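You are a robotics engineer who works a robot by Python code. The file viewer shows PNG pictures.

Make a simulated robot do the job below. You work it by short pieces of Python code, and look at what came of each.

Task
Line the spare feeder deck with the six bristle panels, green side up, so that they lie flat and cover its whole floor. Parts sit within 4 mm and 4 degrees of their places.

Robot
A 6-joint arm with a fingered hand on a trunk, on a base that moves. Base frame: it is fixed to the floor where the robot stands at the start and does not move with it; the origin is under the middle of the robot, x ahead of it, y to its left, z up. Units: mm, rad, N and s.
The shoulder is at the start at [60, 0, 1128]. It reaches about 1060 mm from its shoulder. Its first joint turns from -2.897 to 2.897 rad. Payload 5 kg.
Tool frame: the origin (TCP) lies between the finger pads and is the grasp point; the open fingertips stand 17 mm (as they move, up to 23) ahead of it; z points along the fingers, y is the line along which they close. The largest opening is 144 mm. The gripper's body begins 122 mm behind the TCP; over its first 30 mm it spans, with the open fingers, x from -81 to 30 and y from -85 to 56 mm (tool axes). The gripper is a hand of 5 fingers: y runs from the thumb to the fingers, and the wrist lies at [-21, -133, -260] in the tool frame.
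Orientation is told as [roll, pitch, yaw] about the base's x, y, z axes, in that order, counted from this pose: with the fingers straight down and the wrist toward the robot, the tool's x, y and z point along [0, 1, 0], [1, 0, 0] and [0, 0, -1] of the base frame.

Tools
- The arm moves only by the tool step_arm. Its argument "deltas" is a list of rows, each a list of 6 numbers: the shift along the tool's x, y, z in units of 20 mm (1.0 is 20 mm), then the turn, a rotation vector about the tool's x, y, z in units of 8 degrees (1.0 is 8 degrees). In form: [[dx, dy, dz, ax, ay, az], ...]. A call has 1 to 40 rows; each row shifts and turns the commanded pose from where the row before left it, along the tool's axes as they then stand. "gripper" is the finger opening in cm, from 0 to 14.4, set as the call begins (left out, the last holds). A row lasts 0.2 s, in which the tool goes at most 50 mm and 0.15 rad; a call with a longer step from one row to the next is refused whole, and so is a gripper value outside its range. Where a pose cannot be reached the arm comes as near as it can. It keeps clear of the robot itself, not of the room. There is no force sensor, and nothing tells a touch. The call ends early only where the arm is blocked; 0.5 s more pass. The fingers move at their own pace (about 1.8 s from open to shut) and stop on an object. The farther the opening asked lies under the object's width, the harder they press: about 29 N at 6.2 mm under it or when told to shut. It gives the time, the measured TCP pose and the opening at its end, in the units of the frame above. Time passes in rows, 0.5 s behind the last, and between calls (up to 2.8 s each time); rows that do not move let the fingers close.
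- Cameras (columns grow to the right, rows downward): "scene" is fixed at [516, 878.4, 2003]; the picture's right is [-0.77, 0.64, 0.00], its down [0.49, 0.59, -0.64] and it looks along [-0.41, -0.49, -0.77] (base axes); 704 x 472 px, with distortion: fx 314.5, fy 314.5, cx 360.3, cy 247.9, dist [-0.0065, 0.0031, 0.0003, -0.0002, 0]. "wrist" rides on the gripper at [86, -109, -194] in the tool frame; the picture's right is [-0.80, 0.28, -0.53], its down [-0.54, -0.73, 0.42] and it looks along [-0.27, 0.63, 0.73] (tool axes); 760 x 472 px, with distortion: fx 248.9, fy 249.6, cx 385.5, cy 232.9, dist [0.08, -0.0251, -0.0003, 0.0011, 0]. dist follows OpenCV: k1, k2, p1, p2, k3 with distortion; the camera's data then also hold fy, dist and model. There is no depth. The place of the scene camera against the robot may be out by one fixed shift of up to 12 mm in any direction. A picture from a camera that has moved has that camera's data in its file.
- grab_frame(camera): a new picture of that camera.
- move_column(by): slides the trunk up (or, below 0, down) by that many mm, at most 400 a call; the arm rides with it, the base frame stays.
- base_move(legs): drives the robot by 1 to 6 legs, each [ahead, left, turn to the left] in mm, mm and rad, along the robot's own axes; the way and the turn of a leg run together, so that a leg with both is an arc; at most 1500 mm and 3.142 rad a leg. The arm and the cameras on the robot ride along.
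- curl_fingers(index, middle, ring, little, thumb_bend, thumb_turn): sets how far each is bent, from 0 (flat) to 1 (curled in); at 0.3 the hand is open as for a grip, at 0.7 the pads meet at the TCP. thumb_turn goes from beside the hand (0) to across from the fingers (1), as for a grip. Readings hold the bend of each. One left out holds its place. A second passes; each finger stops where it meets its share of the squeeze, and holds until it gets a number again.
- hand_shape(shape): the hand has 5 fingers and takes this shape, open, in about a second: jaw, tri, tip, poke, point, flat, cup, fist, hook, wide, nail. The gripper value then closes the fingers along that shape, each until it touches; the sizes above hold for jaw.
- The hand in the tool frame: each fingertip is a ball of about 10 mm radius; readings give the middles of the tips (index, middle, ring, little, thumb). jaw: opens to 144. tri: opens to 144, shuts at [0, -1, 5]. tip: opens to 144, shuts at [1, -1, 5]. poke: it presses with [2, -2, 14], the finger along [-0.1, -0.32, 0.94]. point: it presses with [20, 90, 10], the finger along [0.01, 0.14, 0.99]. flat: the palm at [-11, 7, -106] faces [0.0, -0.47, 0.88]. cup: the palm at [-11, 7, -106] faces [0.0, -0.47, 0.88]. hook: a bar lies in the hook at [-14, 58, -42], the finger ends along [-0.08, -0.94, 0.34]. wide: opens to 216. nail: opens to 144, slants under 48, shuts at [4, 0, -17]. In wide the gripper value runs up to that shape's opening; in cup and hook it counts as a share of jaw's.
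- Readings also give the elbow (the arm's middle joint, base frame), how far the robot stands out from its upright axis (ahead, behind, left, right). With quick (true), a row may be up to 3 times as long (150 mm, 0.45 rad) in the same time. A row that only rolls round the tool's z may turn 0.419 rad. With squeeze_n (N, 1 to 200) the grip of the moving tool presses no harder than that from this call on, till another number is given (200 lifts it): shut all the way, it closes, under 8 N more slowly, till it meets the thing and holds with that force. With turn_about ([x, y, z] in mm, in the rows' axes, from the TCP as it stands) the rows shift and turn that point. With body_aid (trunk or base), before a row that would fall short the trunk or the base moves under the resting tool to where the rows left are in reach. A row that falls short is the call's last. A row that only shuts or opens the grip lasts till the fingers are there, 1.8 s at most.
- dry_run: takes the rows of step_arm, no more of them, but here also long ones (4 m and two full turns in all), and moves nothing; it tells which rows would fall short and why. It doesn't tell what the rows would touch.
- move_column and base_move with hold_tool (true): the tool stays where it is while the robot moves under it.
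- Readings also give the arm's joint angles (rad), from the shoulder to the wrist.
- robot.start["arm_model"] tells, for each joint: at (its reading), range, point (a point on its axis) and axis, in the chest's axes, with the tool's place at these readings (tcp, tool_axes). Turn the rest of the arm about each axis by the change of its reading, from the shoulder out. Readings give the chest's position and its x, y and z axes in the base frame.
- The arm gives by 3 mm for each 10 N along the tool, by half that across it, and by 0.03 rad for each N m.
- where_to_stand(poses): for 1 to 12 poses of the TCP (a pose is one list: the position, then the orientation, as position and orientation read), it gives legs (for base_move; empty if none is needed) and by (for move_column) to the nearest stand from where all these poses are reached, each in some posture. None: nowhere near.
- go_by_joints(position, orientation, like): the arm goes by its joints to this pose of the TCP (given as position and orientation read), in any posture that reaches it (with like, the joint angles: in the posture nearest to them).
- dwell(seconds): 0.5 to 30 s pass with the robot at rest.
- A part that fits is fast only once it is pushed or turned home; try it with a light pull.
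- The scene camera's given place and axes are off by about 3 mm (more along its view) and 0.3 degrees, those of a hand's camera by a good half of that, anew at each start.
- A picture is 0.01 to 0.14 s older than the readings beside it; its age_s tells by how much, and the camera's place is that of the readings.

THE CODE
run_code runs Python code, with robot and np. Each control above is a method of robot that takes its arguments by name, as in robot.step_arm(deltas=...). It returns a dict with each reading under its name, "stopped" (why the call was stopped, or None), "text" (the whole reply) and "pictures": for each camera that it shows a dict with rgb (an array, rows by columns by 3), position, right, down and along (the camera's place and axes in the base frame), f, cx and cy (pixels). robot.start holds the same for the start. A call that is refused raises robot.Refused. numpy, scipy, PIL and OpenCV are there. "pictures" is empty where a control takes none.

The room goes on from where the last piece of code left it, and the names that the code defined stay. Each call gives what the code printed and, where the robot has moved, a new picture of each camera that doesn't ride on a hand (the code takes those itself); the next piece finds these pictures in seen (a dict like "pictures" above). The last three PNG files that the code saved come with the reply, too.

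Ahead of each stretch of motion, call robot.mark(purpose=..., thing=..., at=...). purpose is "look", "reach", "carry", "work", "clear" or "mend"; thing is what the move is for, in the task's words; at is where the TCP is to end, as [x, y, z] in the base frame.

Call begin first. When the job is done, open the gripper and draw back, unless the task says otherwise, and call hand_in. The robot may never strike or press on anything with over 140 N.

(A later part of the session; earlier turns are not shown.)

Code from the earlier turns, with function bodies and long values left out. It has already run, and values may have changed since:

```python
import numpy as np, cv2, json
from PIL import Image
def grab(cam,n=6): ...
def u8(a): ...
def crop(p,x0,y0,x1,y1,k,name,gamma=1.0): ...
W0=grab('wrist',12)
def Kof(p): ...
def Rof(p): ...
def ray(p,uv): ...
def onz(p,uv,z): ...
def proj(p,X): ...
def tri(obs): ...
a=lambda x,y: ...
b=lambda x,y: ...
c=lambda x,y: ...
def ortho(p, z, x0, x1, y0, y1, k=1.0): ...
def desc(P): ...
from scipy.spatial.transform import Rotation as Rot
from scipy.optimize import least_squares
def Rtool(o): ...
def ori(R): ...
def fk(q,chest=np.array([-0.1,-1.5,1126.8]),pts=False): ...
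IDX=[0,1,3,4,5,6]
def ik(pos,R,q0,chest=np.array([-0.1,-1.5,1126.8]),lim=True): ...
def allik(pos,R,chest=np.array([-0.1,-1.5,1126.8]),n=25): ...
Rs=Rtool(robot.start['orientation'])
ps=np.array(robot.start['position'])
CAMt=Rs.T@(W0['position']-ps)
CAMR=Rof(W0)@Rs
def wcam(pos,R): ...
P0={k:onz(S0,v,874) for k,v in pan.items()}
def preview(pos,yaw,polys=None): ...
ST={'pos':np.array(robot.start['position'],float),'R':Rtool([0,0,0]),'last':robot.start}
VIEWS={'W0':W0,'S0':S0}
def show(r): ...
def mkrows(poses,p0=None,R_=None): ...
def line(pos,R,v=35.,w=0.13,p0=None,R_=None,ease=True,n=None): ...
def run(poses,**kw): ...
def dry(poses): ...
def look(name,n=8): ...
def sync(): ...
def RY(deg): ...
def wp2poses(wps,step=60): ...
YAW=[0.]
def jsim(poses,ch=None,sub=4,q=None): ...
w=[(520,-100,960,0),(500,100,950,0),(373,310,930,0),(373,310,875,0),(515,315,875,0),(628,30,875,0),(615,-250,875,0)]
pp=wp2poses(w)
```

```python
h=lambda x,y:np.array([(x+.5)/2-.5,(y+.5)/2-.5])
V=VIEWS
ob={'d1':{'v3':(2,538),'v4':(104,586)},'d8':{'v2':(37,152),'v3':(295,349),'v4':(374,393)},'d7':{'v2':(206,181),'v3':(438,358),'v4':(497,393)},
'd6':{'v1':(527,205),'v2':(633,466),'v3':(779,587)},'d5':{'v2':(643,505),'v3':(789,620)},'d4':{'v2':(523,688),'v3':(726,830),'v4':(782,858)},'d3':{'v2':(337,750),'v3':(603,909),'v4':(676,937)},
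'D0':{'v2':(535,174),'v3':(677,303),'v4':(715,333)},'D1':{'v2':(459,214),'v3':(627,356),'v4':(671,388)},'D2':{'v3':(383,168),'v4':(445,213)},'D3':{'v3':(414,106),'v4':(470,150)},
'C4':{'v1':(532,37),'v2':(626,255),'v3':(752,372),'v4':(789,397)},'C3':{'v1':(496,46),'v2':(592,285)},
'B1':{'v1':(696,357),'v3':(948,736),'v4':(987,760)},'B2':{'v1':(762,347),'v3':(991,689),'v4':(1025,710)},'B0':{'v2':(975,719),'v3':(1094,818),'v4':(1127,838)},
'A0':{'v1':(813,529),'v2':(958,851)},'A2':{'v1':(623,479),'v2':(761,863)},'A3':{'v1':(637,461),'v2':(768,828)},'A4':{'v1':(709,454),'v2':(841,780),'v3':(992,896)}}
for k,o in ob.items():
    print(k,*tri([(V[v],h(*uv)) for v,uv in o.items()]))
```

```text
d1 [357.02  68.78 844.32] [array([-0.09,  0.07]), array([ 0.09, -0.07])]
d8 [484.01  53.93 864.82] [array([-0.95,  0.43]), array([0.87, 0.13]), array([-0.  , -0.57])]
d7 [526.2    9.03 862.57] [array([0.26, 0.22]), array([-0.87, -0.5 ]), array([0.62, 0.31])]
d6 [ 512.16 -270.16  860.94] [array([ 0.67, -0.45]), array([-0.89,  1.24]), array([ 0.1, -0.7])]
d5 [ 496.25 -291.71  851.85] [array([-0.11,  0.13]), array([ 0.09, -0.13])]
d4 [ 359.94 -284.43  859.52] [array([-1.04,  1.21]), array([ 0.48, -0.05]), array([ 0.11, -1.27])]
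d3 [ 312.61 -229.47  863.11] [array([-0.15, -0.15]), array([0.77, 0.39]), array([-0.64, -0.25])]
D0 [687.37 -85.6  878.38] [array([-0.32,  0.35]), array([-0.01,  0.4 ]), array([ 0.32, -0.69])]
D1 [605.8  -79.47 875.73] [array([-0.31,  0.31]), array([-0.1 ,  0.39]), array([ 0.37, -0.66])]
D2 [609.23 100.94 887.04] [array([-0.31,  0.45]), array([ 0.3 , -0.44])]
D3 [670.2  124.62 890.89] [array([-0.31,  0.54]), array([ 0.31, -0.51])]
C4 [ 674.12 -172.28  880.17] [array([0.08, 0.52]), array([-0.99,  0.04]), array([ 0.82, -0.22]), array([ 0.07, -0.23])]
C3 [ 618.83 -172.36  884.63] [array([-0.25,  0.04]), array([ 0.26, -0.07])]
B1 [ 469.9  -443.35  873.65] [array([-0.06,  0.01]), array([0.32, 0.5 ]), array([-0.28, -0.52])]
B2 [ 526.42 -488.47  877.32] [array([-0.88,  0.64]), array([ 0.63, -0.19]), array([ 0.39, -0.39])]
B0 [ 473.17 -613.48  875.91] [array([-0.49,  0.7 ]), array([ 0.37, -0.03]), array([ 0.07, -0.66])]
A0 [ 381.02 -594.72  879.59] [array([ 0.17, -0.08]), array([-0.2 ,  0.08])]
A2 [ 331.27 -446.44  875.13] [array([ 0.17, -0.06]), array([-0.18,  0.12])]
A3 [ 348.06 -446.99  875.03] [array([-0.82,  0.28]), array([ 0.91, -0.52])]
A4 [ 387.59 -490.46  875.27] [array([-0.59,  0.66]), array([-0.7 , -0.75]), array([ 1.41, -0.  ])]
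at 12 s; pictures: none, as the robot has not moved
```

```python
open('ba.py','w').write('''
from scipy.ndimage import map_coordinates, gaussian_filter1d
from scipy.sparse import lil_matrix
def rot2(t): return np.array([[np.cos(t),-np.sin(t)],[np.sin(t),np.cos(t)]])
def rv(w): return cv2.Rodrigues(np.array(w,float))[0]
def ccw(P):
    P=np.array(P);a=np.sum(P[:,0]*np.roll(P[:,1],-1)-P[:,1]*np.roll(P[:,0],-1))
    return P if a>0 else P[::-1].copy()
def offs(P,d):
    e=np.roll(P,-1,0)-P;e=e/np.linalg.norm(e,axis=1,keepdims=True);n=np.c_[e[:,1],-e[:,0]];m=np.roll(n,1,0)
    return P+d*(n+m)/(1+np.sum(n*m,1))[:,None]
def deckloc(X):
    a,b,c1,c2,c3,c4=X['deckdim']  # c1 near-right, c2 far-right, c3 far-left, c4 near-left
    return np.array([[-a,-b+c1],[-a+c1,-b],[a-c2,-b],[a,-b+c2],[a,b-c3],[a-c3,b],[-a+c4,b],[-a,b-c4]])
def d2w(X,P): return np.array(P)@rot2(X['deckpose'][2]).T+X['deckpose'][:2]
def w2d(X,P): return (np.array(P)[...,:2]-X['deckpose'][:2])@rot2(X['deckpose'][2])
def toolpose(X,v):
    p=VIEWS[v];d=X['v_'+v];return p['tcp']+d[:3],rv(d[3:])@p['Rt']
def campose(X,v):
    p=VIEWS[v]
    if v[0]=='S':
        d=X['scene'];return p['position']+d[:3],Rof(p)@rv(d[3:]).T
    t,R=toolpose(X,v);he=X['he']
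    return t+R@(CAMt+he[:3]),CAMR@rv(he[3:]).T@R.T
def camd(X,v):
    o,M=campose(X,v);p=dict(VIEWS[v]);p['position']=o;p['right'],p['down'],p['along']=M;return p
def objpose(X,v,k,st):
    # pose of the panel's own frame (origin on its top face) in the world
    q=X[st]
    if st.startswith('t_'): return np.r_[q[:2],X['ztop'][0]],rv([0,0,q[2]])
    if st.startswith('p_'): return np.r_[q[:2],X['zpl'][0]],rv([0,0,q[2]])
    if st.startswith('f_'): return q[:3],rv([q[3],q[4],0])@rv([0,0,q[5]])
    t,R=toolpose(X,v);return t+R@q[:3],R@rv(q[3:])@HB[st]
def poly3(X,v,k,st):
    if k=='din': P=d2w(X,deckloc(X));return np.c_[P,np.full(8,X['zrim'][0])],np.array([0,0,1.])
    if k=='dout': P=d2w(X,offs(deckloc(X),X['rimw'][0]));return np.c_[P,np.full(8,X['zrim'][0])],np.array([0,0,1.])
    t,R=objpose(X,v,k,st);P=X['s_'+k].reshape(-1,2)
    return np.c_[P,np.zeros(len(P))]@R.T+t,R[:,2]
def edge3(X,P,up,i,low):
    a,b=P[i],P[(i+1)%len(P)]
    if low: return a-up*X['tg'][0],b-up*X['tg'][0]
    return a,b
def handmask(v):
    p=VIEWS[v];m=np.zeros(p['rgb'].shape[:2],np.uint8)
    if 'mask' in p: return p['mask']
    if v[0]=='S': return m
    cv2.fillPoly(m,[np.array([(455,162),(480,160),(520,176),(650,218),(725,272),(760,272),(760,472),(665,472),(560,395),(510,318),(432,378),(400,372),(392,325),(400,285),(425,250),(405,215),(408,186),(440,176)],np.int32)],1)
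    c=dict(p);c['position']=CAMt;c['right'],c['down'],c['along']=CAMR
    uv=proj(c,p['tips'])
    for i,base,rad in((0,(420,205),14),(1,(432,222),14),(4,(405,350),21)):
        cv2.line(m,tuple(int(x) for x in uv[i]),base,1,2*rad)
    if 'xmask' in p:
        for pl in p['xmask']: cv2.fillPoly(m,[np.array(pl,np.int32)],1)
    return m
def extract(X,v,rng=3.):
    p=camd(X,v);im=p['rgb'].astype(np.float32);H,W=im.shape[:2];hm=handmask(v);out=[]
    objs=[(k,st) for k,st in p['objs'].items()]
    lum=im.mean(2);sil={}
    for k,st in objs:
        if k in('din','dout'): continue
        P,up=poly3(X,v,k,st);cc=(P-p['position'])@Rof(p).T
        if cc[:,2].min()<20: continue
        T=np.linspace(0,1,8)[:,None];Q=np.vstack([P[i]*(1-T)+P[(i+1)%len(P)]*T for i in range(len(P))])
        Q=np.vstack([Q,Q-up*X['th'][0]]);cc=(Q-p['position'])@Rof(p).T
        Q=Q[np.hypot(cc[:,0],cc[:,1])/cc[:,2]<2.0]
        if len(Q)<3: continue
        m=np.zeros((H,W),np.uint8);cv2.fillConvexPoly(m,cv2.convexHull(np.round(proj(p,Q)).astype(np.int32)),1)
        sil[k]=(m,P[:,2].mean())
    for k,st in objs:
        P,up=poly3(X,v,k,st);isd=k in('din','dout');m=hm.copy();zk=P[:,2].mean();nb=np.zeros_like(m)
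        for k2,(m2,z2) in sil.items():
            if k2!=k:
                if isd or z2>zk+3: m|=cv2.dilate(m2,np.ones((5,5),np.uint8))
                else: nb|=m2
        for i in range(len(P)):
            a,b=P[i],P[(i+1)%len(P)];e=(b-a)/np.linalg.norm(b-a);no=np.cross(e,up)
            low=(not isd) and no@(p['position']-a)>0
            a,b=edge3(X,P,up,i,low);L=np.linalg.norm(b-a)
            T=np.linspace(0,1,max(8,int(L*1.5)))[:,None];Q=a*(1-T)+b*T
            cc=(Q-p['position'])@Rof(p).T;ok=(cc[:,2]>20)&(np.hypot(cc[:,0],cc[:,1])<1.85*cc[:,2])
            if ok.sum()<4: continue
            uv=proj(p,Q);uo=proj(p,Q+no)-uv;tg=proj(p,Q+e*.5)-uv;tg/=np.linalg.norm(tg,axis=1,keepdims=True)
            nn=np.c_[tg[:,1],-tg[:,0]];nn*=np.sign(np.sum(nn*uo,1))[:,None]
            ok&=(np.linalg.norm(uv-uv[0],axis=1)>2.5)&(np.linalg.norm(uv-uv[-1],axis=1)>2.5)
            ok&=(uv[:,0]>6)&(uv[:,0]<W-7)&(uv[:,1]>6)&(uv[:,1]<H-7)
            for s_ in(-3,0,3):
                ii=np.clip(np.round(np.nan_to_num(uv+nn*s_)),0,[W-1,H-1]).astype(int);ok&=m[ii[:,1],ii[:,0]]==0
            ii=np.clip(np.round(np.nan_to_num(uv+nn*2.5)),0,[W-1,H-1]).astype(int);ok&=nb[ii[:,1],ii[:,0]]==0
            idx=np.where(ok)[0]
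            if len(idx)<4: continue
            for runi in np.split(idx,np.where(np.diff(idx)>1)[0]+1):
                pl=np.linalg.norm(uv[runi[0]]-uv[runi[-1]])
                if pl<3: continue
                for g in np.array_split(runi,int(np.clip(pl/18,1,6))):
                    s=np.arange(-rng-2,rng+2.01,0.125);pts=uv[g][:,None]+nn[g][:,None]*s[None,:,None]
                    pr=np.stack([cv2.remap(im[...,c],pts[...,0].astype(np.float32),pts[...,1].astype(np.float32),cv2.INTER_CUBIC).mean(0) for c in range(3)],1)
                    if isd: y=pr.mean(1)*(1 if k=='din' else -1)
                    else:
                        ins=pr[:6].mean(0)
                        if not(ins[1]>1.25*ins[0]): continue
                        y=pr[:,0]-ins[0]/ins[1]*pr[:,1]
                    gr=gaussian_filter1d(y,3,order=1)*8;w=np.abs(s)<=rng;j=np.argmax(np.where(w,gr,-1e9))
                    if not(w[j-1] and w[j+1]) or gr[j]<(8 if isd else 5): continue
                    d=s[j]+0.125*0.5*(gr[j-1]-gr[j+1])/(gr[j-1]-2*gr[j]+gr[j+1])
                    c=g[len(g)//2];u=uv[c]+nn[c]*d
                    n_=cv2.undistortPointsIter(u.reshape(1,1,2),Kof(p),np.array(p['dist'],float),None,None,(3,100,1e-10)).ravel()
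                    out.append((k,st,i,low,u,np.r_[n_,1],d))
    return out
def vres(X,v):
    o,M=campose(X,v);f=VIEWS[v]['f'];ob=OBS[v];r=np.zeros(len(ob))
    for (k,st),(ix,ei,low,n) in GRP[v].items():
        P,up=poly3(X,v,k,st);dn=low[:,None]*up*X['tg'][0]
        a=(P[ei]-dn-o)@M.T;b=(P[(ei+1)%len(P)]-dn-o)@M.T;l=np.cross(a,b)
        r[ix]=f*np.sum(l*n,1)/np.hypot(l[:,0],l[:,1])
        r[ix]+=X['bias'][{'din':0,'dout':1}.get(k,2)] if v[0]!='S' else X['bias'][3]
    return r
def setobs(X,v,rng=3.):
    ob=OBS[v]=extract(X,v,rng);g={}
    for j,o in enumerate(ob): g.setdefault((o[0],o[1]),[]).append(j)
    GRP[v]={k:(np.array(ix),np.array([ob[j][2] for j in ix]),np.array([ob[j][3] for j in ix],float),np.array([ob[j][5] for j in ix])) for k,ix in g.items()}
def deps(v):
    s={'tg','bias'}|({'scene'} if v[0]=='S' else {'he','v_'+v})
    for k,st in GRP[v]:
        if k in('din','dout'): s|={'deckpose','deckdim','zrim','rimw'}
        else: s|={'s_'+k,st,'ztop','zpl'}
    return s
def solve(X,views,free,it=8,extra=None):
    free=[k for k in free];off={};n=0
    for k in free: off[k]=n;n+=len(X[k])
    for _ in range(it):
        Hm=np.zeros((n,n));g=np.zeros(n)
        blocks=[((lambda X,v=v:vres(X,v)/VIEWS[v].get('sig',0.3)),deps(v),True) for v in views if len(OBS[v])]+(extra or [])
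        for fn,dp,rob in blocks:
            r=fn(X);w=1/(1+(r/1.5)**2) if rob else np.ones(len(r));J=np.zeros((len(r),n))
            for k in dp:
                if k not in off: continue
                for i in range(len(X[k])):
                    x=X[k][i];X[k][i]=x+1e-5;J[:,off[k]+i]=(fn(X)-r)/1e-5;X[k][i]=x
            Hm+=J.T@(J*w[:,None]);g+=J.T@(r*w)
        for k in free:
            m,s=PRI[k];sl=slice(off[k],off[k]+len(X[k]));w=np.ones(len(X[k]))/np.array(s)**2
            Hm[sl,sl]+=np.diag(w);g[sl]+=w*(X[k]-m)
        dx=-np.linalg.solve(Hm,g)
        for k in free: X[k]=X[k]+dx[off[k]:off[k]+len(X[k])]
        if np.abs(dx).max()<0.01: break
    sd=np.sqrt(np.diag(np.linalg.inv(Hm)))
    return {k:sd[off[k]:off[k]+len(X[k])] for k in free}
def par(k,x,s):
    X[k]=np.array(x,float).ravel();PRI[k]=(X[k].copy(),np.ones(len(X[k]))*np.array(s,float))
def addview(v,objs):
    VIEWS[v]['objs']=dict(objs)
    if v[0]!='S': par('v_'+v,np.zeros(6),[1,1,1,.002,.002,.002])
def overlay(X,v,name,box=None,k=2,gamma=0.7,extra=()):
    p=camd(X,v);H,W=p['rgb'].shape[:2];x0,y0,x1,y1=box or (0,0,W,H)
    im=u8(cv2.resize(255*(np.clip(p['rgb'][y0:y1,x0:x1],0,255)/255)**gamma,None,fx=k,fy=k,interpolation=cv2.INTER_CUBIC)).copy()
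    tp=lambda uv:np.round(((uv-[x0,y0]+.5)*k-.5)*16).astype(np.int32)
    for P,col in [(poly3(X,v,kk,st)[0],(255,255,0)) for kk,st in p['objs'].items()]+[(e,(0,255,255)) for e in extra]:
        for i in range(len(P)):
            T=np.linspace(0,1,20)[:,None];Q=P[i]*(1-T)+P[(i+1)%len(P)]*T;cc=(Q-p['position'])@Rof(p).T
            Q=Q[(cc[:,2]>20)&(np.hypot(cc[:,0],cc[:,1])<1.9*cc[:,2])]
            if len(Q)>1: cv2.polylines(im,[tp(proj(p,Q))],False,col,1,cv2.LINE_AA,4)
    if v in OBS and len(OBS[v]):
        for o,r in zip(OBS[v],vres(X,v)): cv2.circle(im,tuple(int(x) for x in tp(o[4])),32,(255,0,0) if abs(r)>0.7 else (0,0,255),-1,cv2.LINE_AA,4)
    Image.fromarray(im).save(name)
''')
exec(open('ba.py').read())
W0['tcp']=ps;W0['Rt']=Rs;W0['tips']=np.array(robot.start['fingertips'])
for v in ['W0','v1','v2','v3','v4']:
    p=VIEWS[v];print(v,p['Rt'].T@(p['position']-p['tcp']),np.degrees(Rot.from_matrix((Rof(p)@p['Rt']).T@CAMR).as_rotvec()))
```

```text
W0 [  86.78 -109.57 -195.  ] [0. 0. 0.]
v1 [  86.47 -109.18 -195.25] [-0.04 -0.08 -0.1 ]
v2 [  86.2  -108.66 -195.83] [-0.02  0.09 -0.  ]
v3 [  87.19 -108.89 -195.9 ] [-0.05  0.02  0.09]
v4 [  87.09 -108.79 -195.21] [-0.02  0.01  0.08]
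at 12 s; pictures: none, as the robot has not moved
```

```python
vs=['W0','v1','v2','v3','v4']
CAMt=np.mean([VIEWS[v]['Rt'].T@(VIEWS[v]['position']-VIEWS[v]['tcp']) for v in vs],0)
CAMR=Rot.from_matrix([Rof(VIEWS[v])@VIEWS[v]['Rt'] for v in vs]).mean().as_matrix()
def usecam(p):
    p['tcp_r'],p['Rt_r']=p['tcp'],p['Rt']
    p['Rt']=Rof(p).T@CAMR;p['tcp']=p['position']-p['Rt']@CAMt
for v in vs: usecam(VIEWS[v])
X={};PRI={};OBS={};GRP={};HB={}
par('he',np.zeros(6),[1.7]*3+[.003]*3)
par('scene',[0]*6,[12]*3+[.006]*3)
par('bias',[0]*4,[.15,.15,.15,.3])
par('ztop',[876],20);par('zpl',[866],20);par('zrim',[861],20);par('tg',[7],2);par('th',[12],2);par('rimw',[12],5)
par('deckpose',[419,-113,np.radians(-2.5)],[20,20,.1]);par('deckdim',[101,168,49,20,44,32],10)
X['scene']=np.array([16,-17,0,0,0,0.])
sh=np.array([16,-17.])
for k,P in P0.items():
    Q=P[:,:2]+sh
    if k=='A': Q=np.array([[381,-594.7],[321.5,-574],[331.3,-446.4],[348,-447],[387.6,-490.5]])
    Q=ccw(Q);c0=Q.mean(0)
    par('s_'+k,Q-c0,15);par('t_'+k,[*c0,0],[1e-3,1e-3,1e-6])
TAB={k:'t_'+k for k in 'ABCDEF'};DK={'din':'','dout':''}
for v in vs+['S0']: addview(v,{**DK,**TAB})
VIEWS['S0']['sig']=0.4
W0['xmask']=[[(0,0),(125,0),(125,45),(210,100),(210,140),(40,240),(0,240)],[(380,205),(440,175),(470,230),(420,260),(380,240)]]
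for v in ['v2','v4','S0']: overlay(X,v,'o_'+v+'.png',box=(110,180,370,400) if v=='S0' else None,k=5 if v=='S0' else 2)
```

```text
at 12 s; pictures: o_v2.png, o_v4.png, o_S0.png
```

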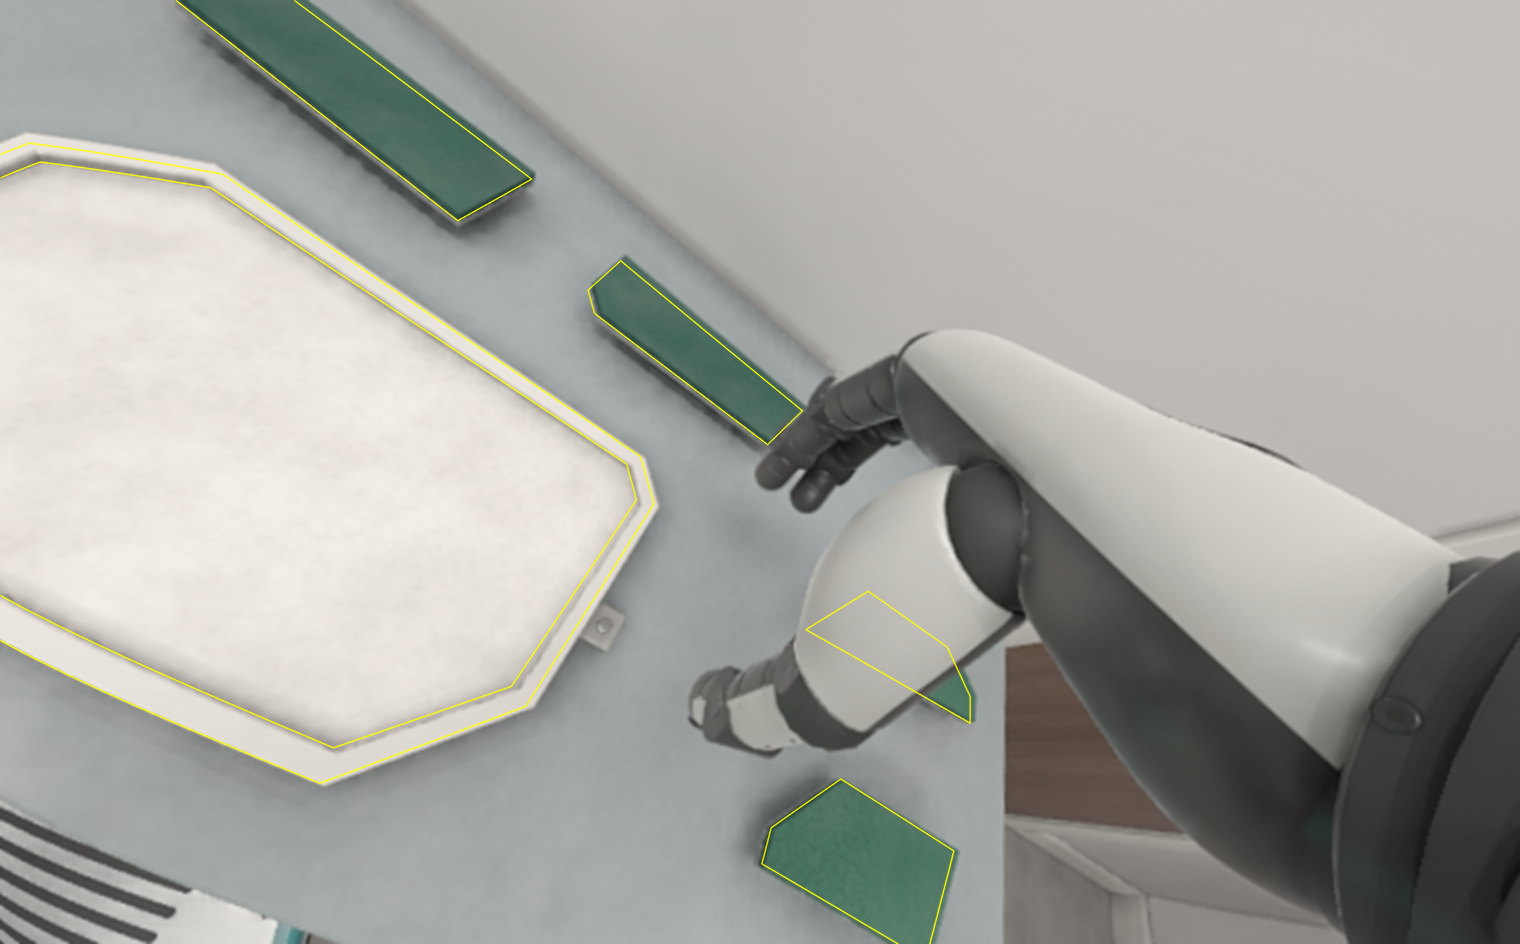

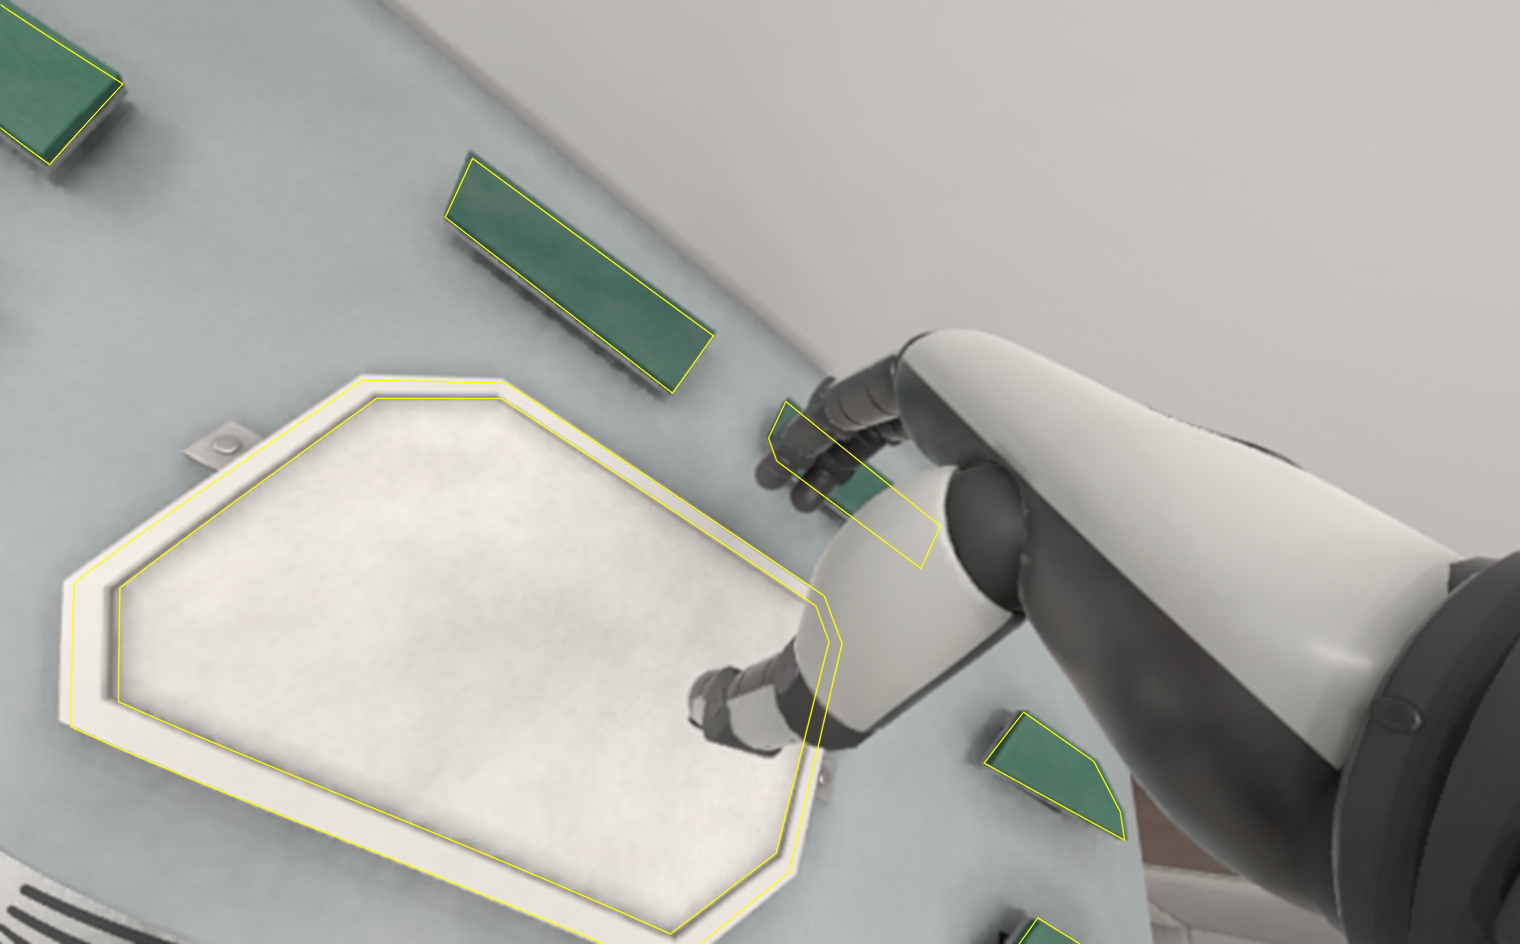

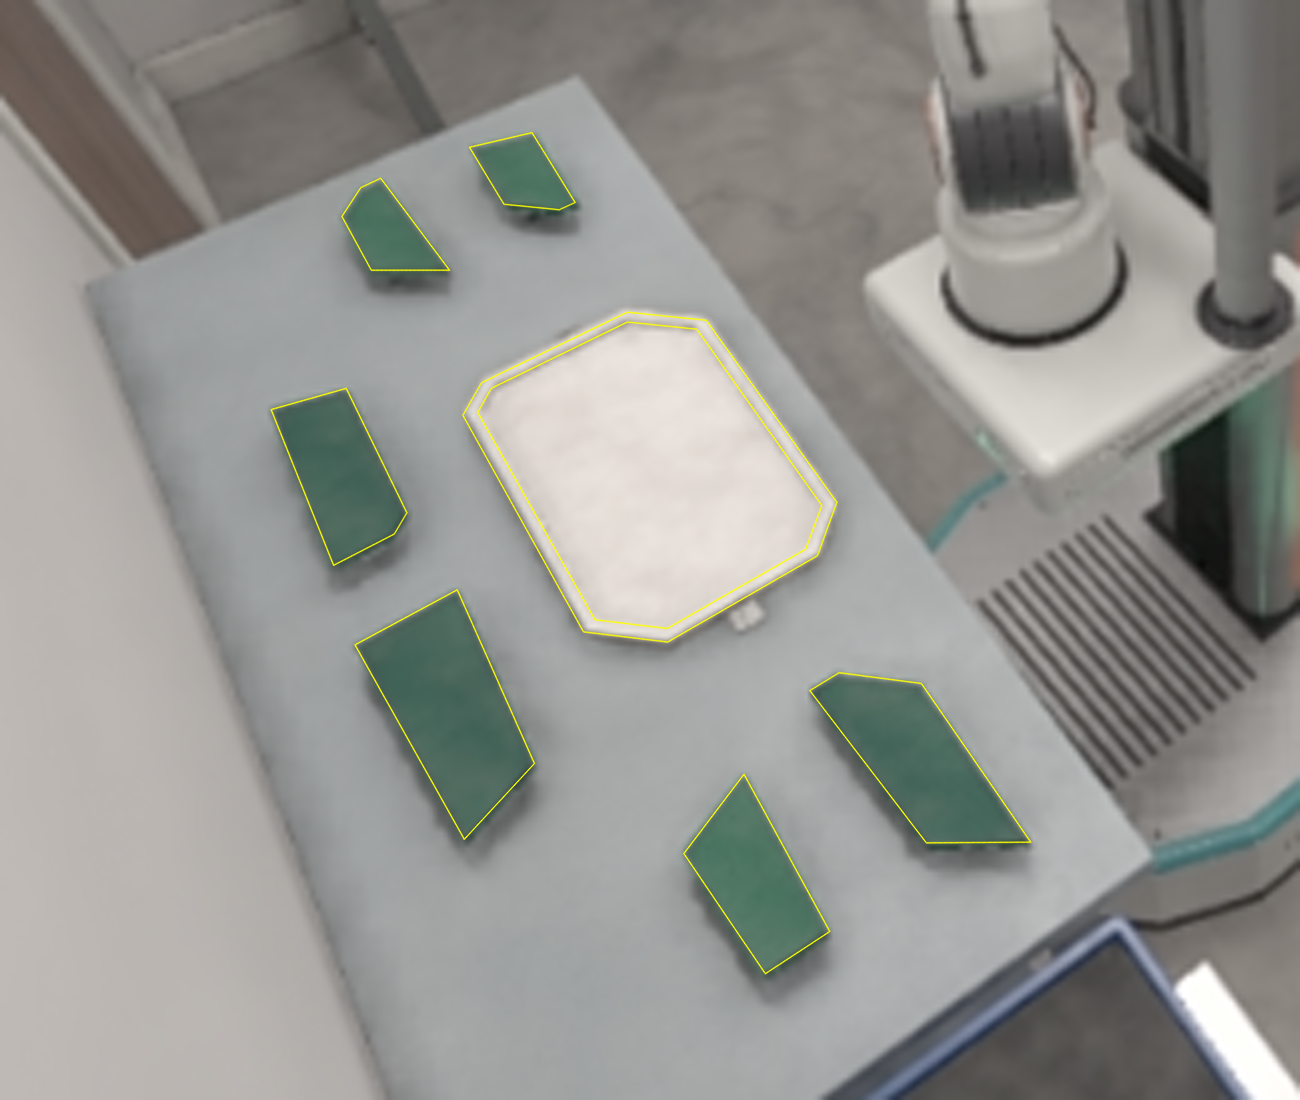

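```python
import time
X['deckdim'][:2]+=[1,3];X['deckpose'][:2]+=[1.5,1.5];X['zrim'][0]=862
ALLV=vs+['S0']
def freeall(views):
    s=set()
    for v in views: s|=deps(v)
    return sorted(k for k in s if not (k.startswith('t_') and PRI[k][1][0]<0.01))
def refine(views,rngs=(3,2,1.5),free=None,extra=None,verbose=True):
    for rg in rngs:
        for v in views: setobs(X,v,rg*(0.6 if v[0]=='S' else 1)+(0.3 if v[0]=='S' else 0))
        sd=solve(X,views,free or freeall(views),it=5,extra=extra)
    if verbose:
        for v in views:
            r=vres(X,v);print(v,len(r),'med %.2f rms %.2f'%(np.median(np.abs(r)),np.sqrt(np.mean(r**2))),'' if v[0]=='S' else np.r_[X['v_'+v][:3],np.degrees(X['v_'+v][3:])])
    return sd
t0=time.time();sd=refine(ALLV,(5,4,3,2,1.5));print(time.time()-t0)
def rep(sd,ks=('he','scene','bias','ztop','zrim','tg','rimw','deckpose','deckdim')):
    for k in ks:
        if k in sd: print(k,np.array2string(X[k],precision=4 if k in('he','scene','deckpose') else 2),'+-',np.array2string(sd[k],precision=4 if k in('he','scene','deckpose') else 2))
rep(sd)
for k in 'ABCDEF':
    print(k);desc(poly3(X,'v1',k,'t_'+k)[0])
for v in ['v2','v4','S0']: overlay(X,v,'o_'+v+'.png',box=(110,180,370,400) if v=='S0' else None,k=5 if v=='S0' else 2)
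```

```text
W0 53 med 0.11 rms 0.23 [ 0.47 -0.14  0.45 -0.01 -0.14  0.01]
v1 65 med 0.12 rms 0.32 [-0.42 -0.12 -0.09  0.03  0.02 -0.05]
v2 98 med 0.10 rms 0.26 [-0.2   0.72 -0.33 -0.01  0.1  -0.  ]
v3 84 med 0.12 rms 0.25 [-0.17 -0.43 -0.4  -0.09  0.03  0.02]
v4 86 med 0.14 rms 0.24 [0.19 0.07 0.33 0.01 0.04 0.02]
S0 41 med 0.11 rms 0.18 
23.13408350944519
he [ 0.2916 -0.3643  0.0876  0.0016 -0.0027 -0.0002] +- [1.4796 1.4837 1.6754 0.0016 0.0012 0.0018]
scene [ 7.9151 -7.7449  2.2607 -0.0047 -0.0056  0.0016] +- [5.4681 3.9948 6.2142 0.0034 0.0041 0.0024]
bias [ 0.36 -0.28  0.08 -0.07] +- [0.09 0.09 0.1  0.08]
ztop [878.59] +- [1.95]
zrim [864.15] +- [1.87]
tg [6.05] +- [0.59]
rimw [10.75] +- [0.1]
deckpose [ 416.8429 -114.421    -0.0476] +- [1.5745 1.5494 0.0019]
deckdim [101.05 171.01  50.73  20.88  42.75  30.56] +- [0.25 0.39 0.19 0.35 0.24 0.2 ]
A
   [ 386.32 -490.43] int 134.6  len 58.2 dir 132.7
   [ 346.83 -447.67] int 139.4  len 18.6 dir 173.3
   [ 328.38 -445.51] int 87.5  len 130.0 dir -94.2
   [ 318.77 -575.14] int 105.8  len 66.4 dir -20.0
   [ 381.21 -597.89] int 72.7  len 107.6 dir 87.3
   area 7735.403342315505
B
   [ 490.74 -612.11] int 134.8  len 41.7 dir 42.9
   [ 521.26 -583.72] int 135.9  len 92.7 dir 87.1
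   [ 525.98 -491.14] int 126.4  len 77.8 dir 140.7
   [ 465.78 -441.92] int 49.5  len 169.4 dir -88.8
   [ 469.3  -611.27] int 93.4  len 21.5 dir -2.3
   area 7667.75938634247
C
   [ 674.57 -170.16] int 84.7  len 51.6 dir -179.1
   [ 622.94 -170.99] int 138.7  len 25.8 dir -137.8
   [ 603.85 -188.29] int 134.9  len 171.4 dir -92.7
   [ 595.68 -359.45] int 103.5  len 65.5 dir -16.2
   [ 658.55 -377.7 ] int 78.2  len 208.2 dir 85.6
   area 13086.773288112316
D
   [681.69 131.16] int 71.6  len 70.4 dir -160.4
   [615.39 107.52] int 114.0  len 190.3 dir -94.4
   [600.88 -82.17] int 88.1  len 85.6 dir -2.4
   [686.37 -85.82] int 86.3  len 217.0 dir 91.2
   area 15383.268381881382
E
   [561.57 243.92] int 110.9  len 119.4 dir 90.6
   [560.33 363.27] int 94.0  len 53.7 dir 176.6
   [506.71 366.44] int 90.8  len 148.8 dir -94.2
   [495.77 217.99] int 64.3  len 70.7 dir 21.5
   area 7939.332027856915
F
   [422.67 354.99] int 128.4  len 79.6 dir 141.7
   [360.22 404.28] int 54.8  len 164.7 dir -93.1
   [351.31 239.83] int 133.2  len 69.6 dir -46.3
   [399.34 189.52] int 141.1  len 24.0 dir -7.4
   [423.12 186.42] int 82.4  len 168.6 dir 90.2
   area 11917.867161397728
at 12 s; pictures: o_v2.png, o_v4.png, o_S0.png
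```

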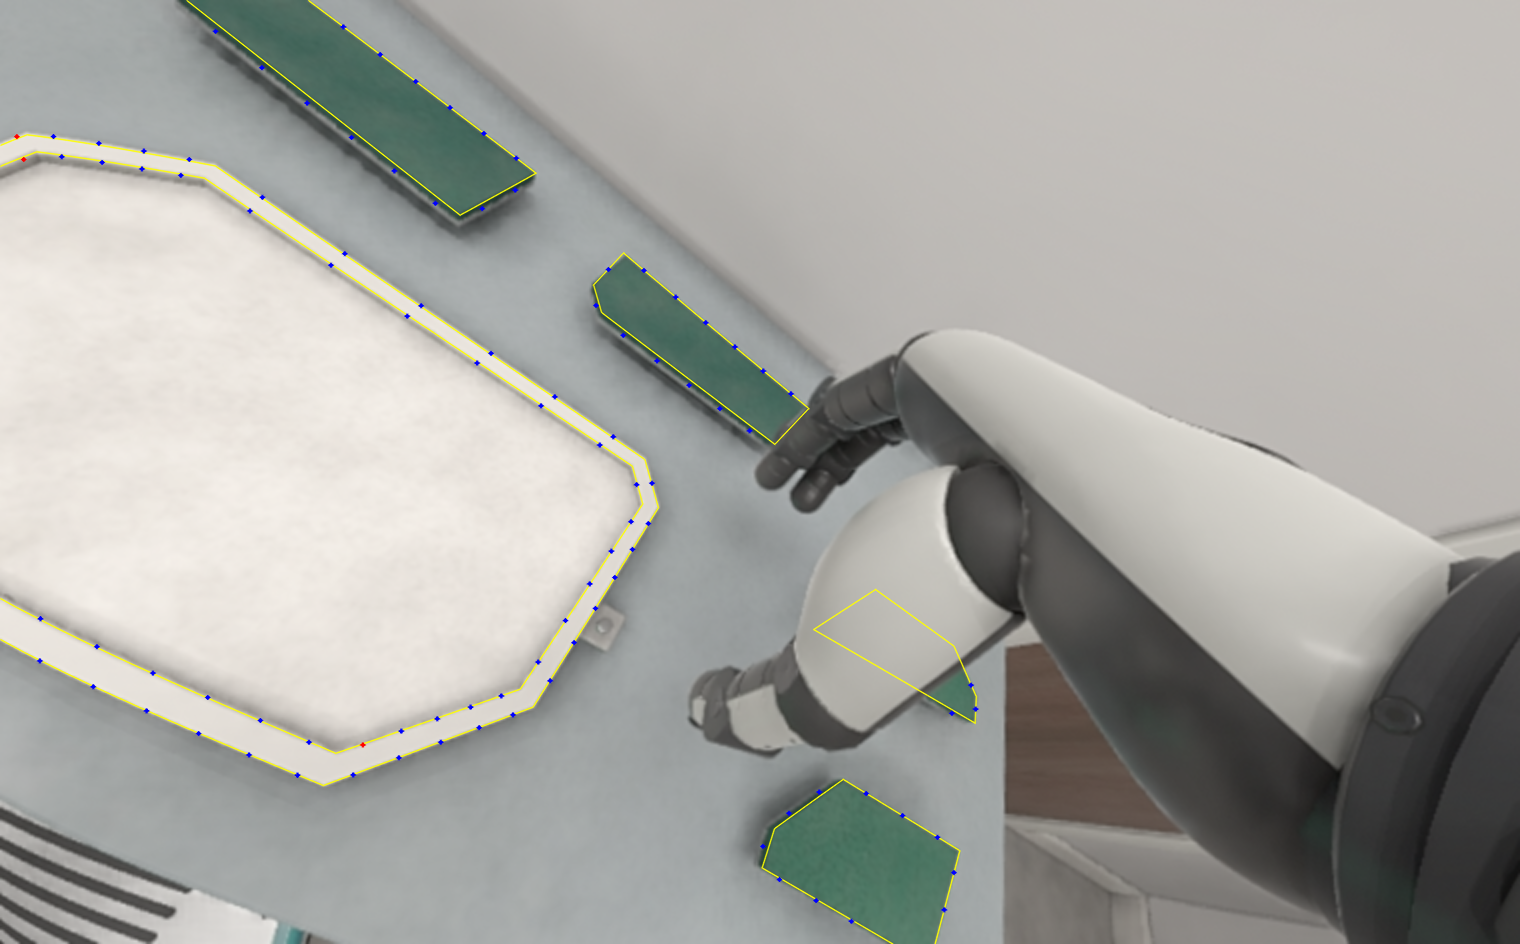

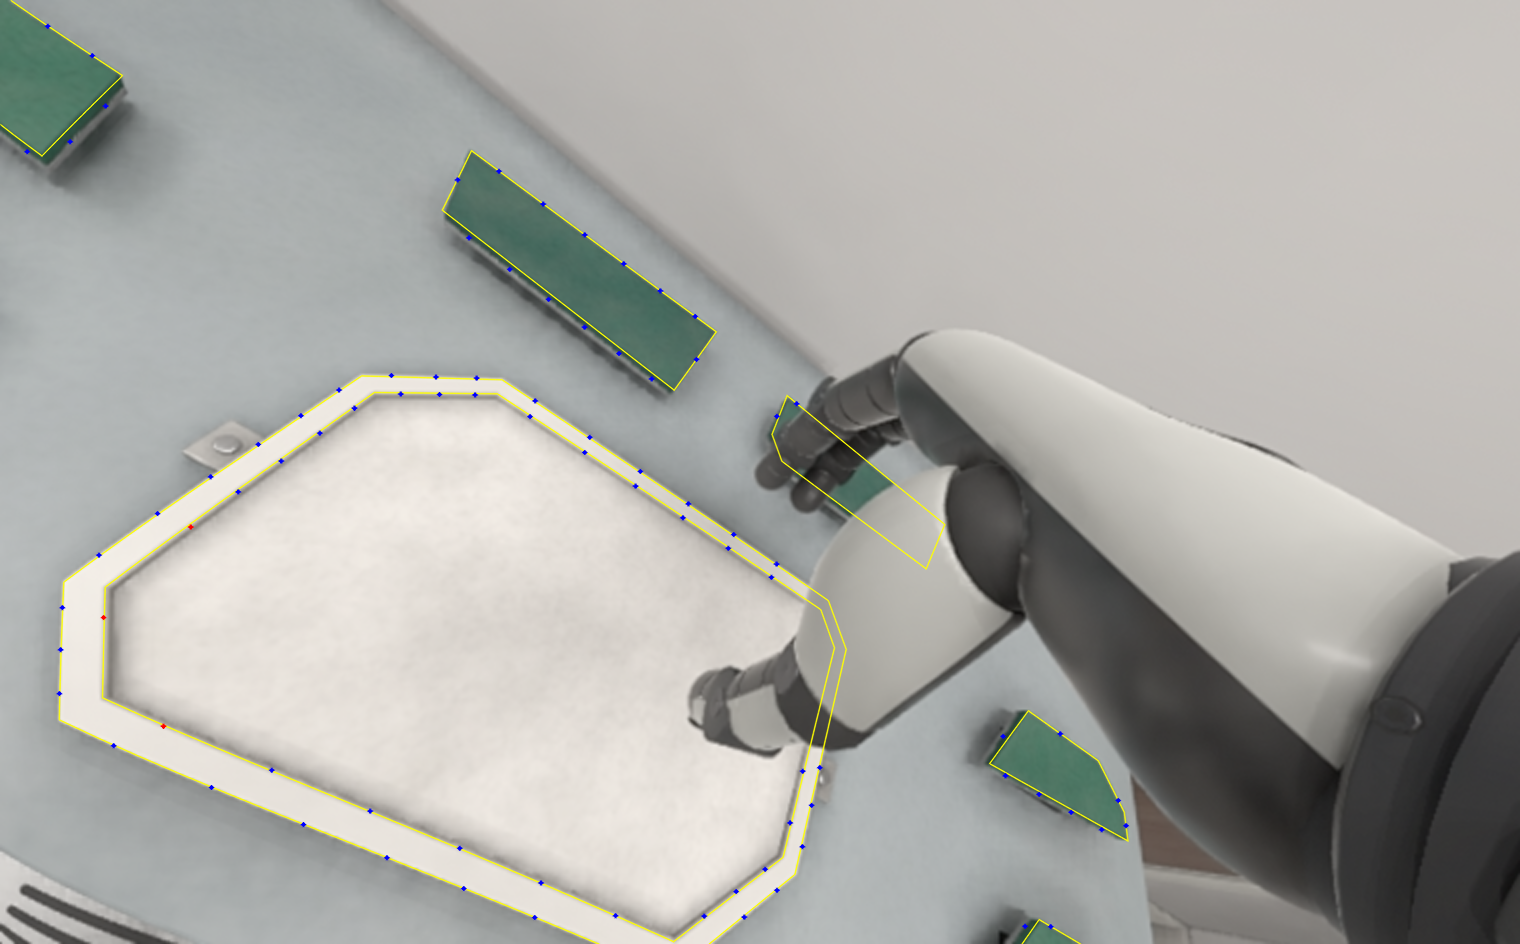

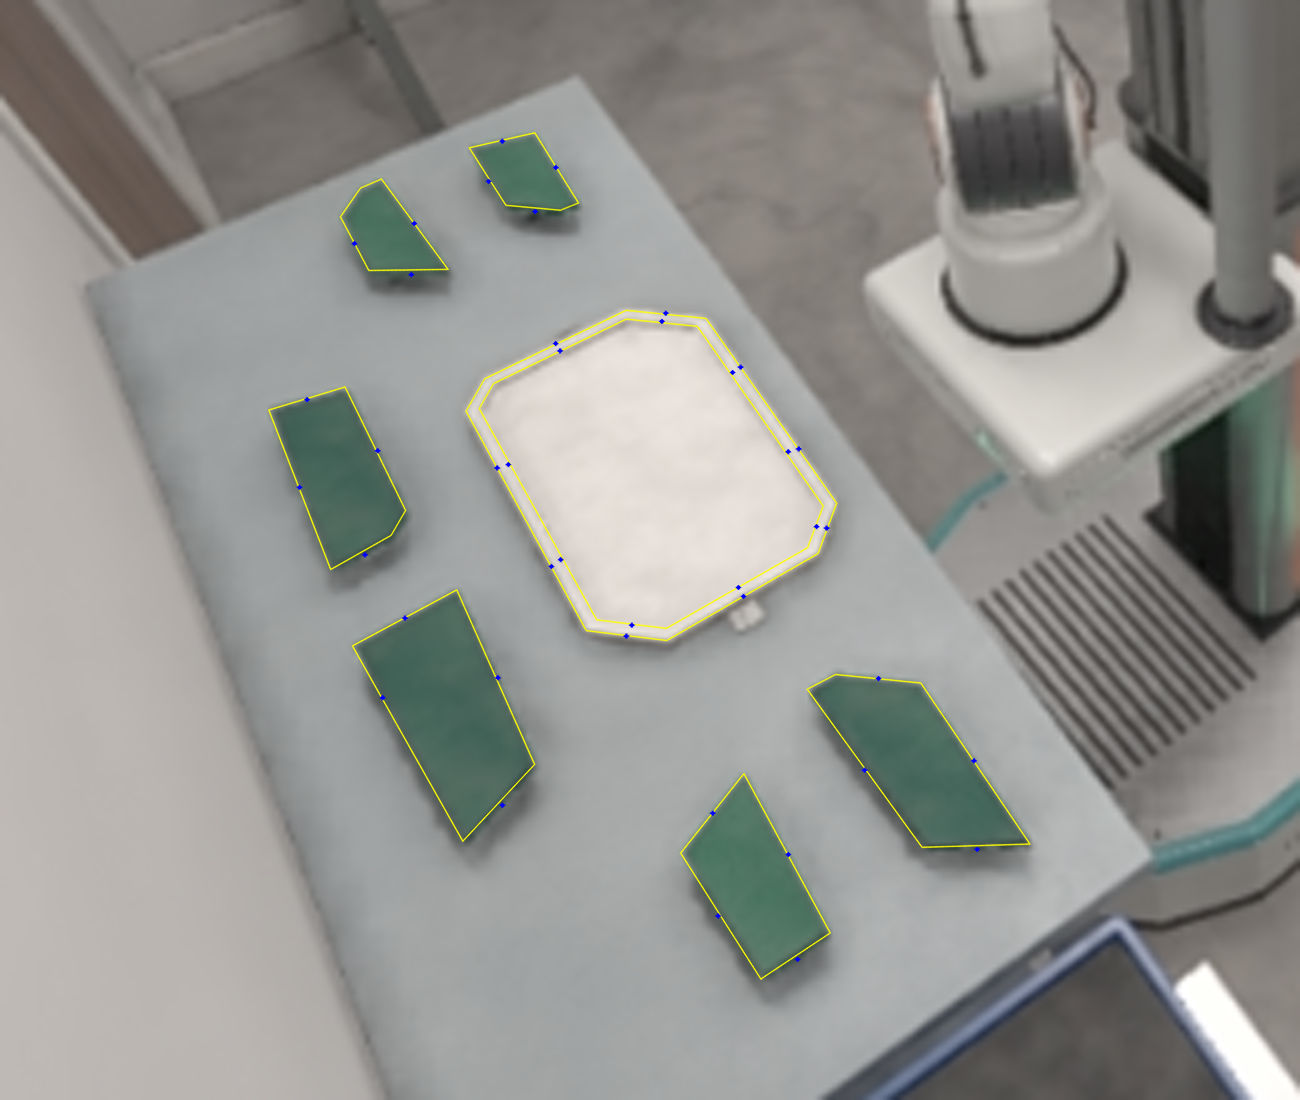

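```python
# edge i runs from vertex i to i+1 ; deck edges: 0 chamfer near-right,1 right end,2 chamfer far-right,3 far side,4 chamfer far-left,5 left end,6 chamfer near-left,7 near side
RIM=[('F',2,0),('F',3,1),('F',1,7),('E',1,1),('C',0,1),('C',1,2),('C',2,3),('A',4,3),('A',0,4),('A',1,5),('D',2,5),('B',4,5),('B',0,6),('B',1,7)]
ADJ=[('F',0,'B',2),('E',3,'D',0),('C',3,'A',3),('F',4,'E',0),('F',4,'D',3),('B',3,'D',3),('C',4,'E',2),('C',4,'D',1),('A',2,'D',1)]
LAY0={'F':[-70,-100,0],'B':[-75,110,np.pi],'E':[0,-105,np.pi],'D':[-5,70,np.pi],'C':[70,-95,np.pi],'A':[65,110,0]}
def lpoly(k,q): return X['s_'+k].reshape(-1,2)@rot2(q[2]).T+q[:2]
def edist(P,i,pts):
    a,b=P[i],P[(i+1)%len(P)];e=(b-a)/np.linalg.norm(b-a);return (np.array(pts)-a)@np.array([e[1],-e[0]])
def gapadj(P,i,Q,j):
    a,b=P[i],P[(i+1)%len(P)];c,d=Q[j],Q[(j+1)%len(Q)];L=np.linalg.norm(b-a);e=(b-a)/L
    s=np.sort([(c-a)@e,(d-a)@e]);s=np.clip(s,0,L);return edist(Q,j,[a+e*s[0],a+e*s[1]]),s[1]-s[0]
def layout(pr=True):
    D=deckloc(X)
    def f(x,pr=False):
        Ps={k:lpoly(k,x[3*i:3*i+3]) for i,k in enumerate('ABCDEF')};r=[]
        for k,i,j in RIM:
            P=Ps[k];ab=[P[i],P[(i+1)%len(P)]];g=-edist(D,j,ab);L=np.linalg.norm(ab[0]-ab[1]);r+=list((g-x[18])*min(1,L/60))
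            if pr: print('  rim',k,j,g)
        for k,i,k2,j in ADJ:
            g,L=gapadj(Ps[k],i,Ps[k2],j);r+=list((g-x[19])*min(1,L/60))
            if pr: print('  adj',k,k2,g,round(L))
        return np.array(r)
    x=least_squares(f,np.r_[np.concatenate([LAY0[k] for k in 'ABCDEF']),1,2],loss='soft_l1',f_scale=0.5).x
    if pr: f(x,True);print('gaps',x[18:])
    return {k:x[3*i:3*i+3] for i,k in enumerate('ABCDEF')}
LAY=layout();print(LAY)
im=np.full((700,1100,3),255,np.uint8)
tp=lambda P:np.c_[550-P[:,1]*3,350-P[:,0]*3].astype(np.int32)
cv2.polylines(im,[tp(deckloc(X))],True,(0,0,0),1)
for k in LAY:
    P=tp(lpoly(k,LAY[k]));cv2.fillPoly(im,[P],(40,140,70));cv2.putText(im,k,tuple(P.mean(0).astype(int)),0,1,(255,255,255),2)
Image.fromarray(im).save('a.png')
def zprof(v,a,b,z0,z1):
    p=camd(X,v);zs=np.arange(z0,z1,-0.5);T=np.linspace(.15,.85,40)[:,None];Q=a*(1-T)+b*T;out=[]
    for z in zs:
        uv=proj(p,np.c_[Q[:,:2],np.full(40,z)]).astype(np.float32)
        out.append(cv2.remap(p['rgb'].astype(np.float32),uv[:,:1].copy(),uv[:,1:].copy(),cv2.INTER_CUBIC).mean((0,1)))
    return zs,np.array(out)
import matplotlib;matplotlib.use('Agg');import matplotlib.pyplot as plt
fig,ax=plt.subplots(2,3,figsize=(15,9));ax=ax.ravel()
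Di=poly3(X,'v4','din','')[0];Do=poly3(X,'v4','dout','')[0];PE=poly3(X,'v4','E','t_E')[0];PD=poly3(X,'v4','D','t_D')[0];PB=poly3(X,'v1','B','t_B')[0]
for a_,(v,P,i,z0,z1,t) in zip(ax,[('v4',PE,3,885,840,'E end'),('v2',PD,1,885,840,'D side'),('v2',Di,5,870,840,'rim left'),('v4',Di,6,870,840,'rim nl'),('v1',Do,0,870,835,'outer'),('v2',Di,4,870,840,'rim fl')]):
    zs,pr=zprof(v,P[i],P[(i+1)%len(P)],z0,z1)
    for c_,col in enumerate('rgb'): a_.plot(zs,pr[:,c_],col)
    a_.set_title(t);a_.grid()
plt.tight_layout();plt.savefig('b.png',dpi=80)
```

```text
rim F 0 [0.63 2.26]
  rim F 1 [3.1  1.11]
  rim F 7 [1.74 0.5 ]
  rim E 1 [2.25 1.19]
  rim C 1 [-0.01  3.07]
  rim C 2 [1.66 1.52]
  rim C 3 [1.84 1.13]
  rim A 3 [1.46 1.91]
  rim A 4 [1.31 2.01]
  rim A 5 [2.04 0.83]
  rim D 5 [1.17 2.2 ]
  rim B 5 [1.53 1.87]
  rim B 6 [1.29 2.1 ]
  rim B 7 [1.62 2.03]
  adj F B [0.82 1.48] 77
  adj E D [0.55 1.77] 70
  adj C A [-0.85  2.99] 65
  adj F E [1.01 0.97] 119
  adj F D [ 1.13 -0.11] 46
  adj B D [1.28 1.27] 169
  adj C E [0.94 1.07] 149
  adj C D [1.39 0.72] 57
  adj A D [1.15 1.07] 130
gaps [1.63 1.07]
{'A': array([ 67.79, 106.57,   0.05]), 'B': array([-69.57, 100.83,   3.2 ]), 'C': array([ 71.24, -88.23,   3.19]), 'D': array([-0.99, 68.75,  3.2 ]), 'E': array([  1.73, -99.58,   3.18]), 'F': array([-62.95, -85.33,   0.05])}
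Traceback (most recent call last):
  File "code20", line 39, in <module>
    import matplotlib;matplotlib.use('Agg');import matplotlib.pyplot as plt
    ^^^^^^^^^^^^^^^^^
ModuleNotFoundError: No module named 'matplotlib'
at 12 s; pictures: a.png
```

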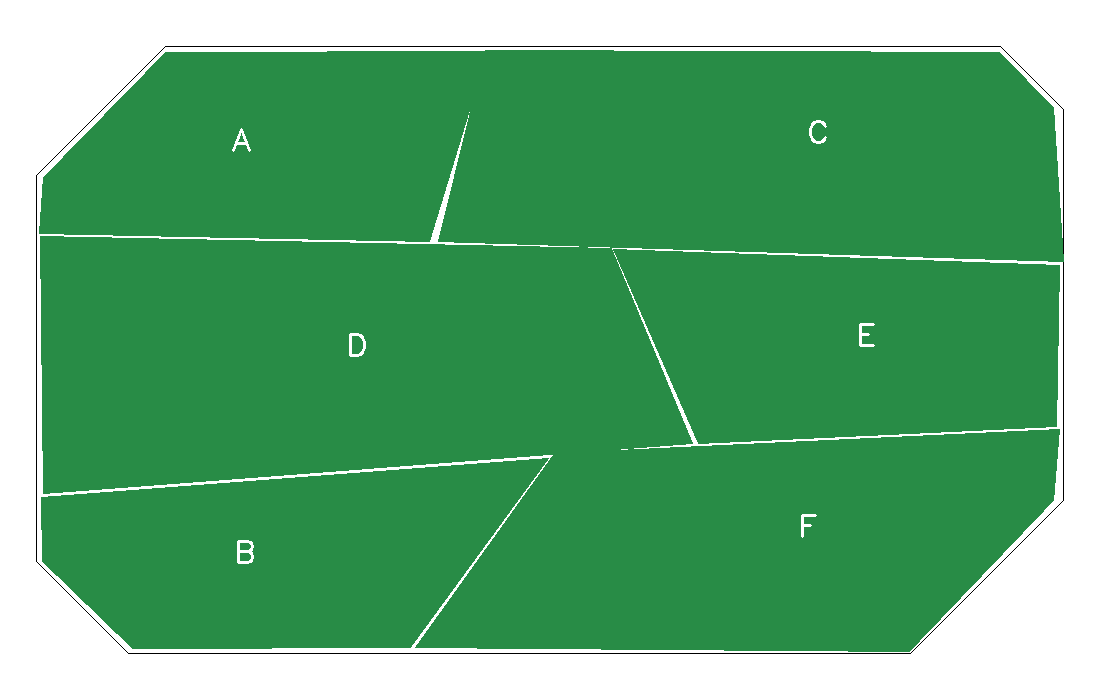

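```python
def plot(items,name):
    ims=[]
    for t,xs,ys in items:
        im=np.full((380,520,3),255,np.uint8);x0,x1=xs.min(),xs.max();f=lambda x:(20+(x-x0)/(x1-x0)*480)
        st=5 if x1-x0>20 else 1
        for x in np.arange(np.ceil(x0/st)*st,x1+.01,st): cv2.line(im,(int(f(x)),0),(int(f(x)),360),(210,210,210));cv2.putText(im,'%d'%x,(int(f(x))-12,374),0,0.4,(0,0,0))
        for c_,col in enumerate([(255,0,0),(0,160,0),(0,0,255)]): cv2.polylines(im,[np.c_[f(xs),360-ys[:,c_]*1.4].astype(np.int32)],False,col,1,cv2.LINE_AA)
        cv2.putText(im,t,(30,20),0,0.6,(0,0,0));ims.append(im)
    while len(ims)%3: ims.append(ims[0]*0)
    Image.fromarray(np.vstack([np.hstack(ims[i:i+3]) for i in range(0,len(ims),3)])).save(name)
Di=poly3(X,'v4','din','')[0];Do=poly3(X,'v4','dout','')[0];PE=poly3(X,'v4','E','t_E')[0];PD=poly3(X,'v4','D','t_D')[0];PB=poly3(X,'v1','B','t_B')[0]
it=[]
for (v,P,i,z0,z1,t) in [('v4',PE,3,885,840,'E end'),('v2',PD,1,885,840,'D side'),('v1',poly3(X,'v1','C','t_C')[0],2,885,835,'C side'),('v3',Di,5,870,845,'rim left'),('v4',Di,6,870,845,'rim nl'),('v1',Do,0,870,835,'outer'),('v2',Di,4,870,845,'rim fl'),('v1',Di,3,870,845,'rim far'),('v2',PD,2,885,840,'D end')]:
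    zs,pr=zprof(v,P[i],P[(i+1)%len(P)],z0,z1);it.append((t,zs,pr))
plot(it,'b.png')
```

```text
at 12 s; pictures: b.png
```

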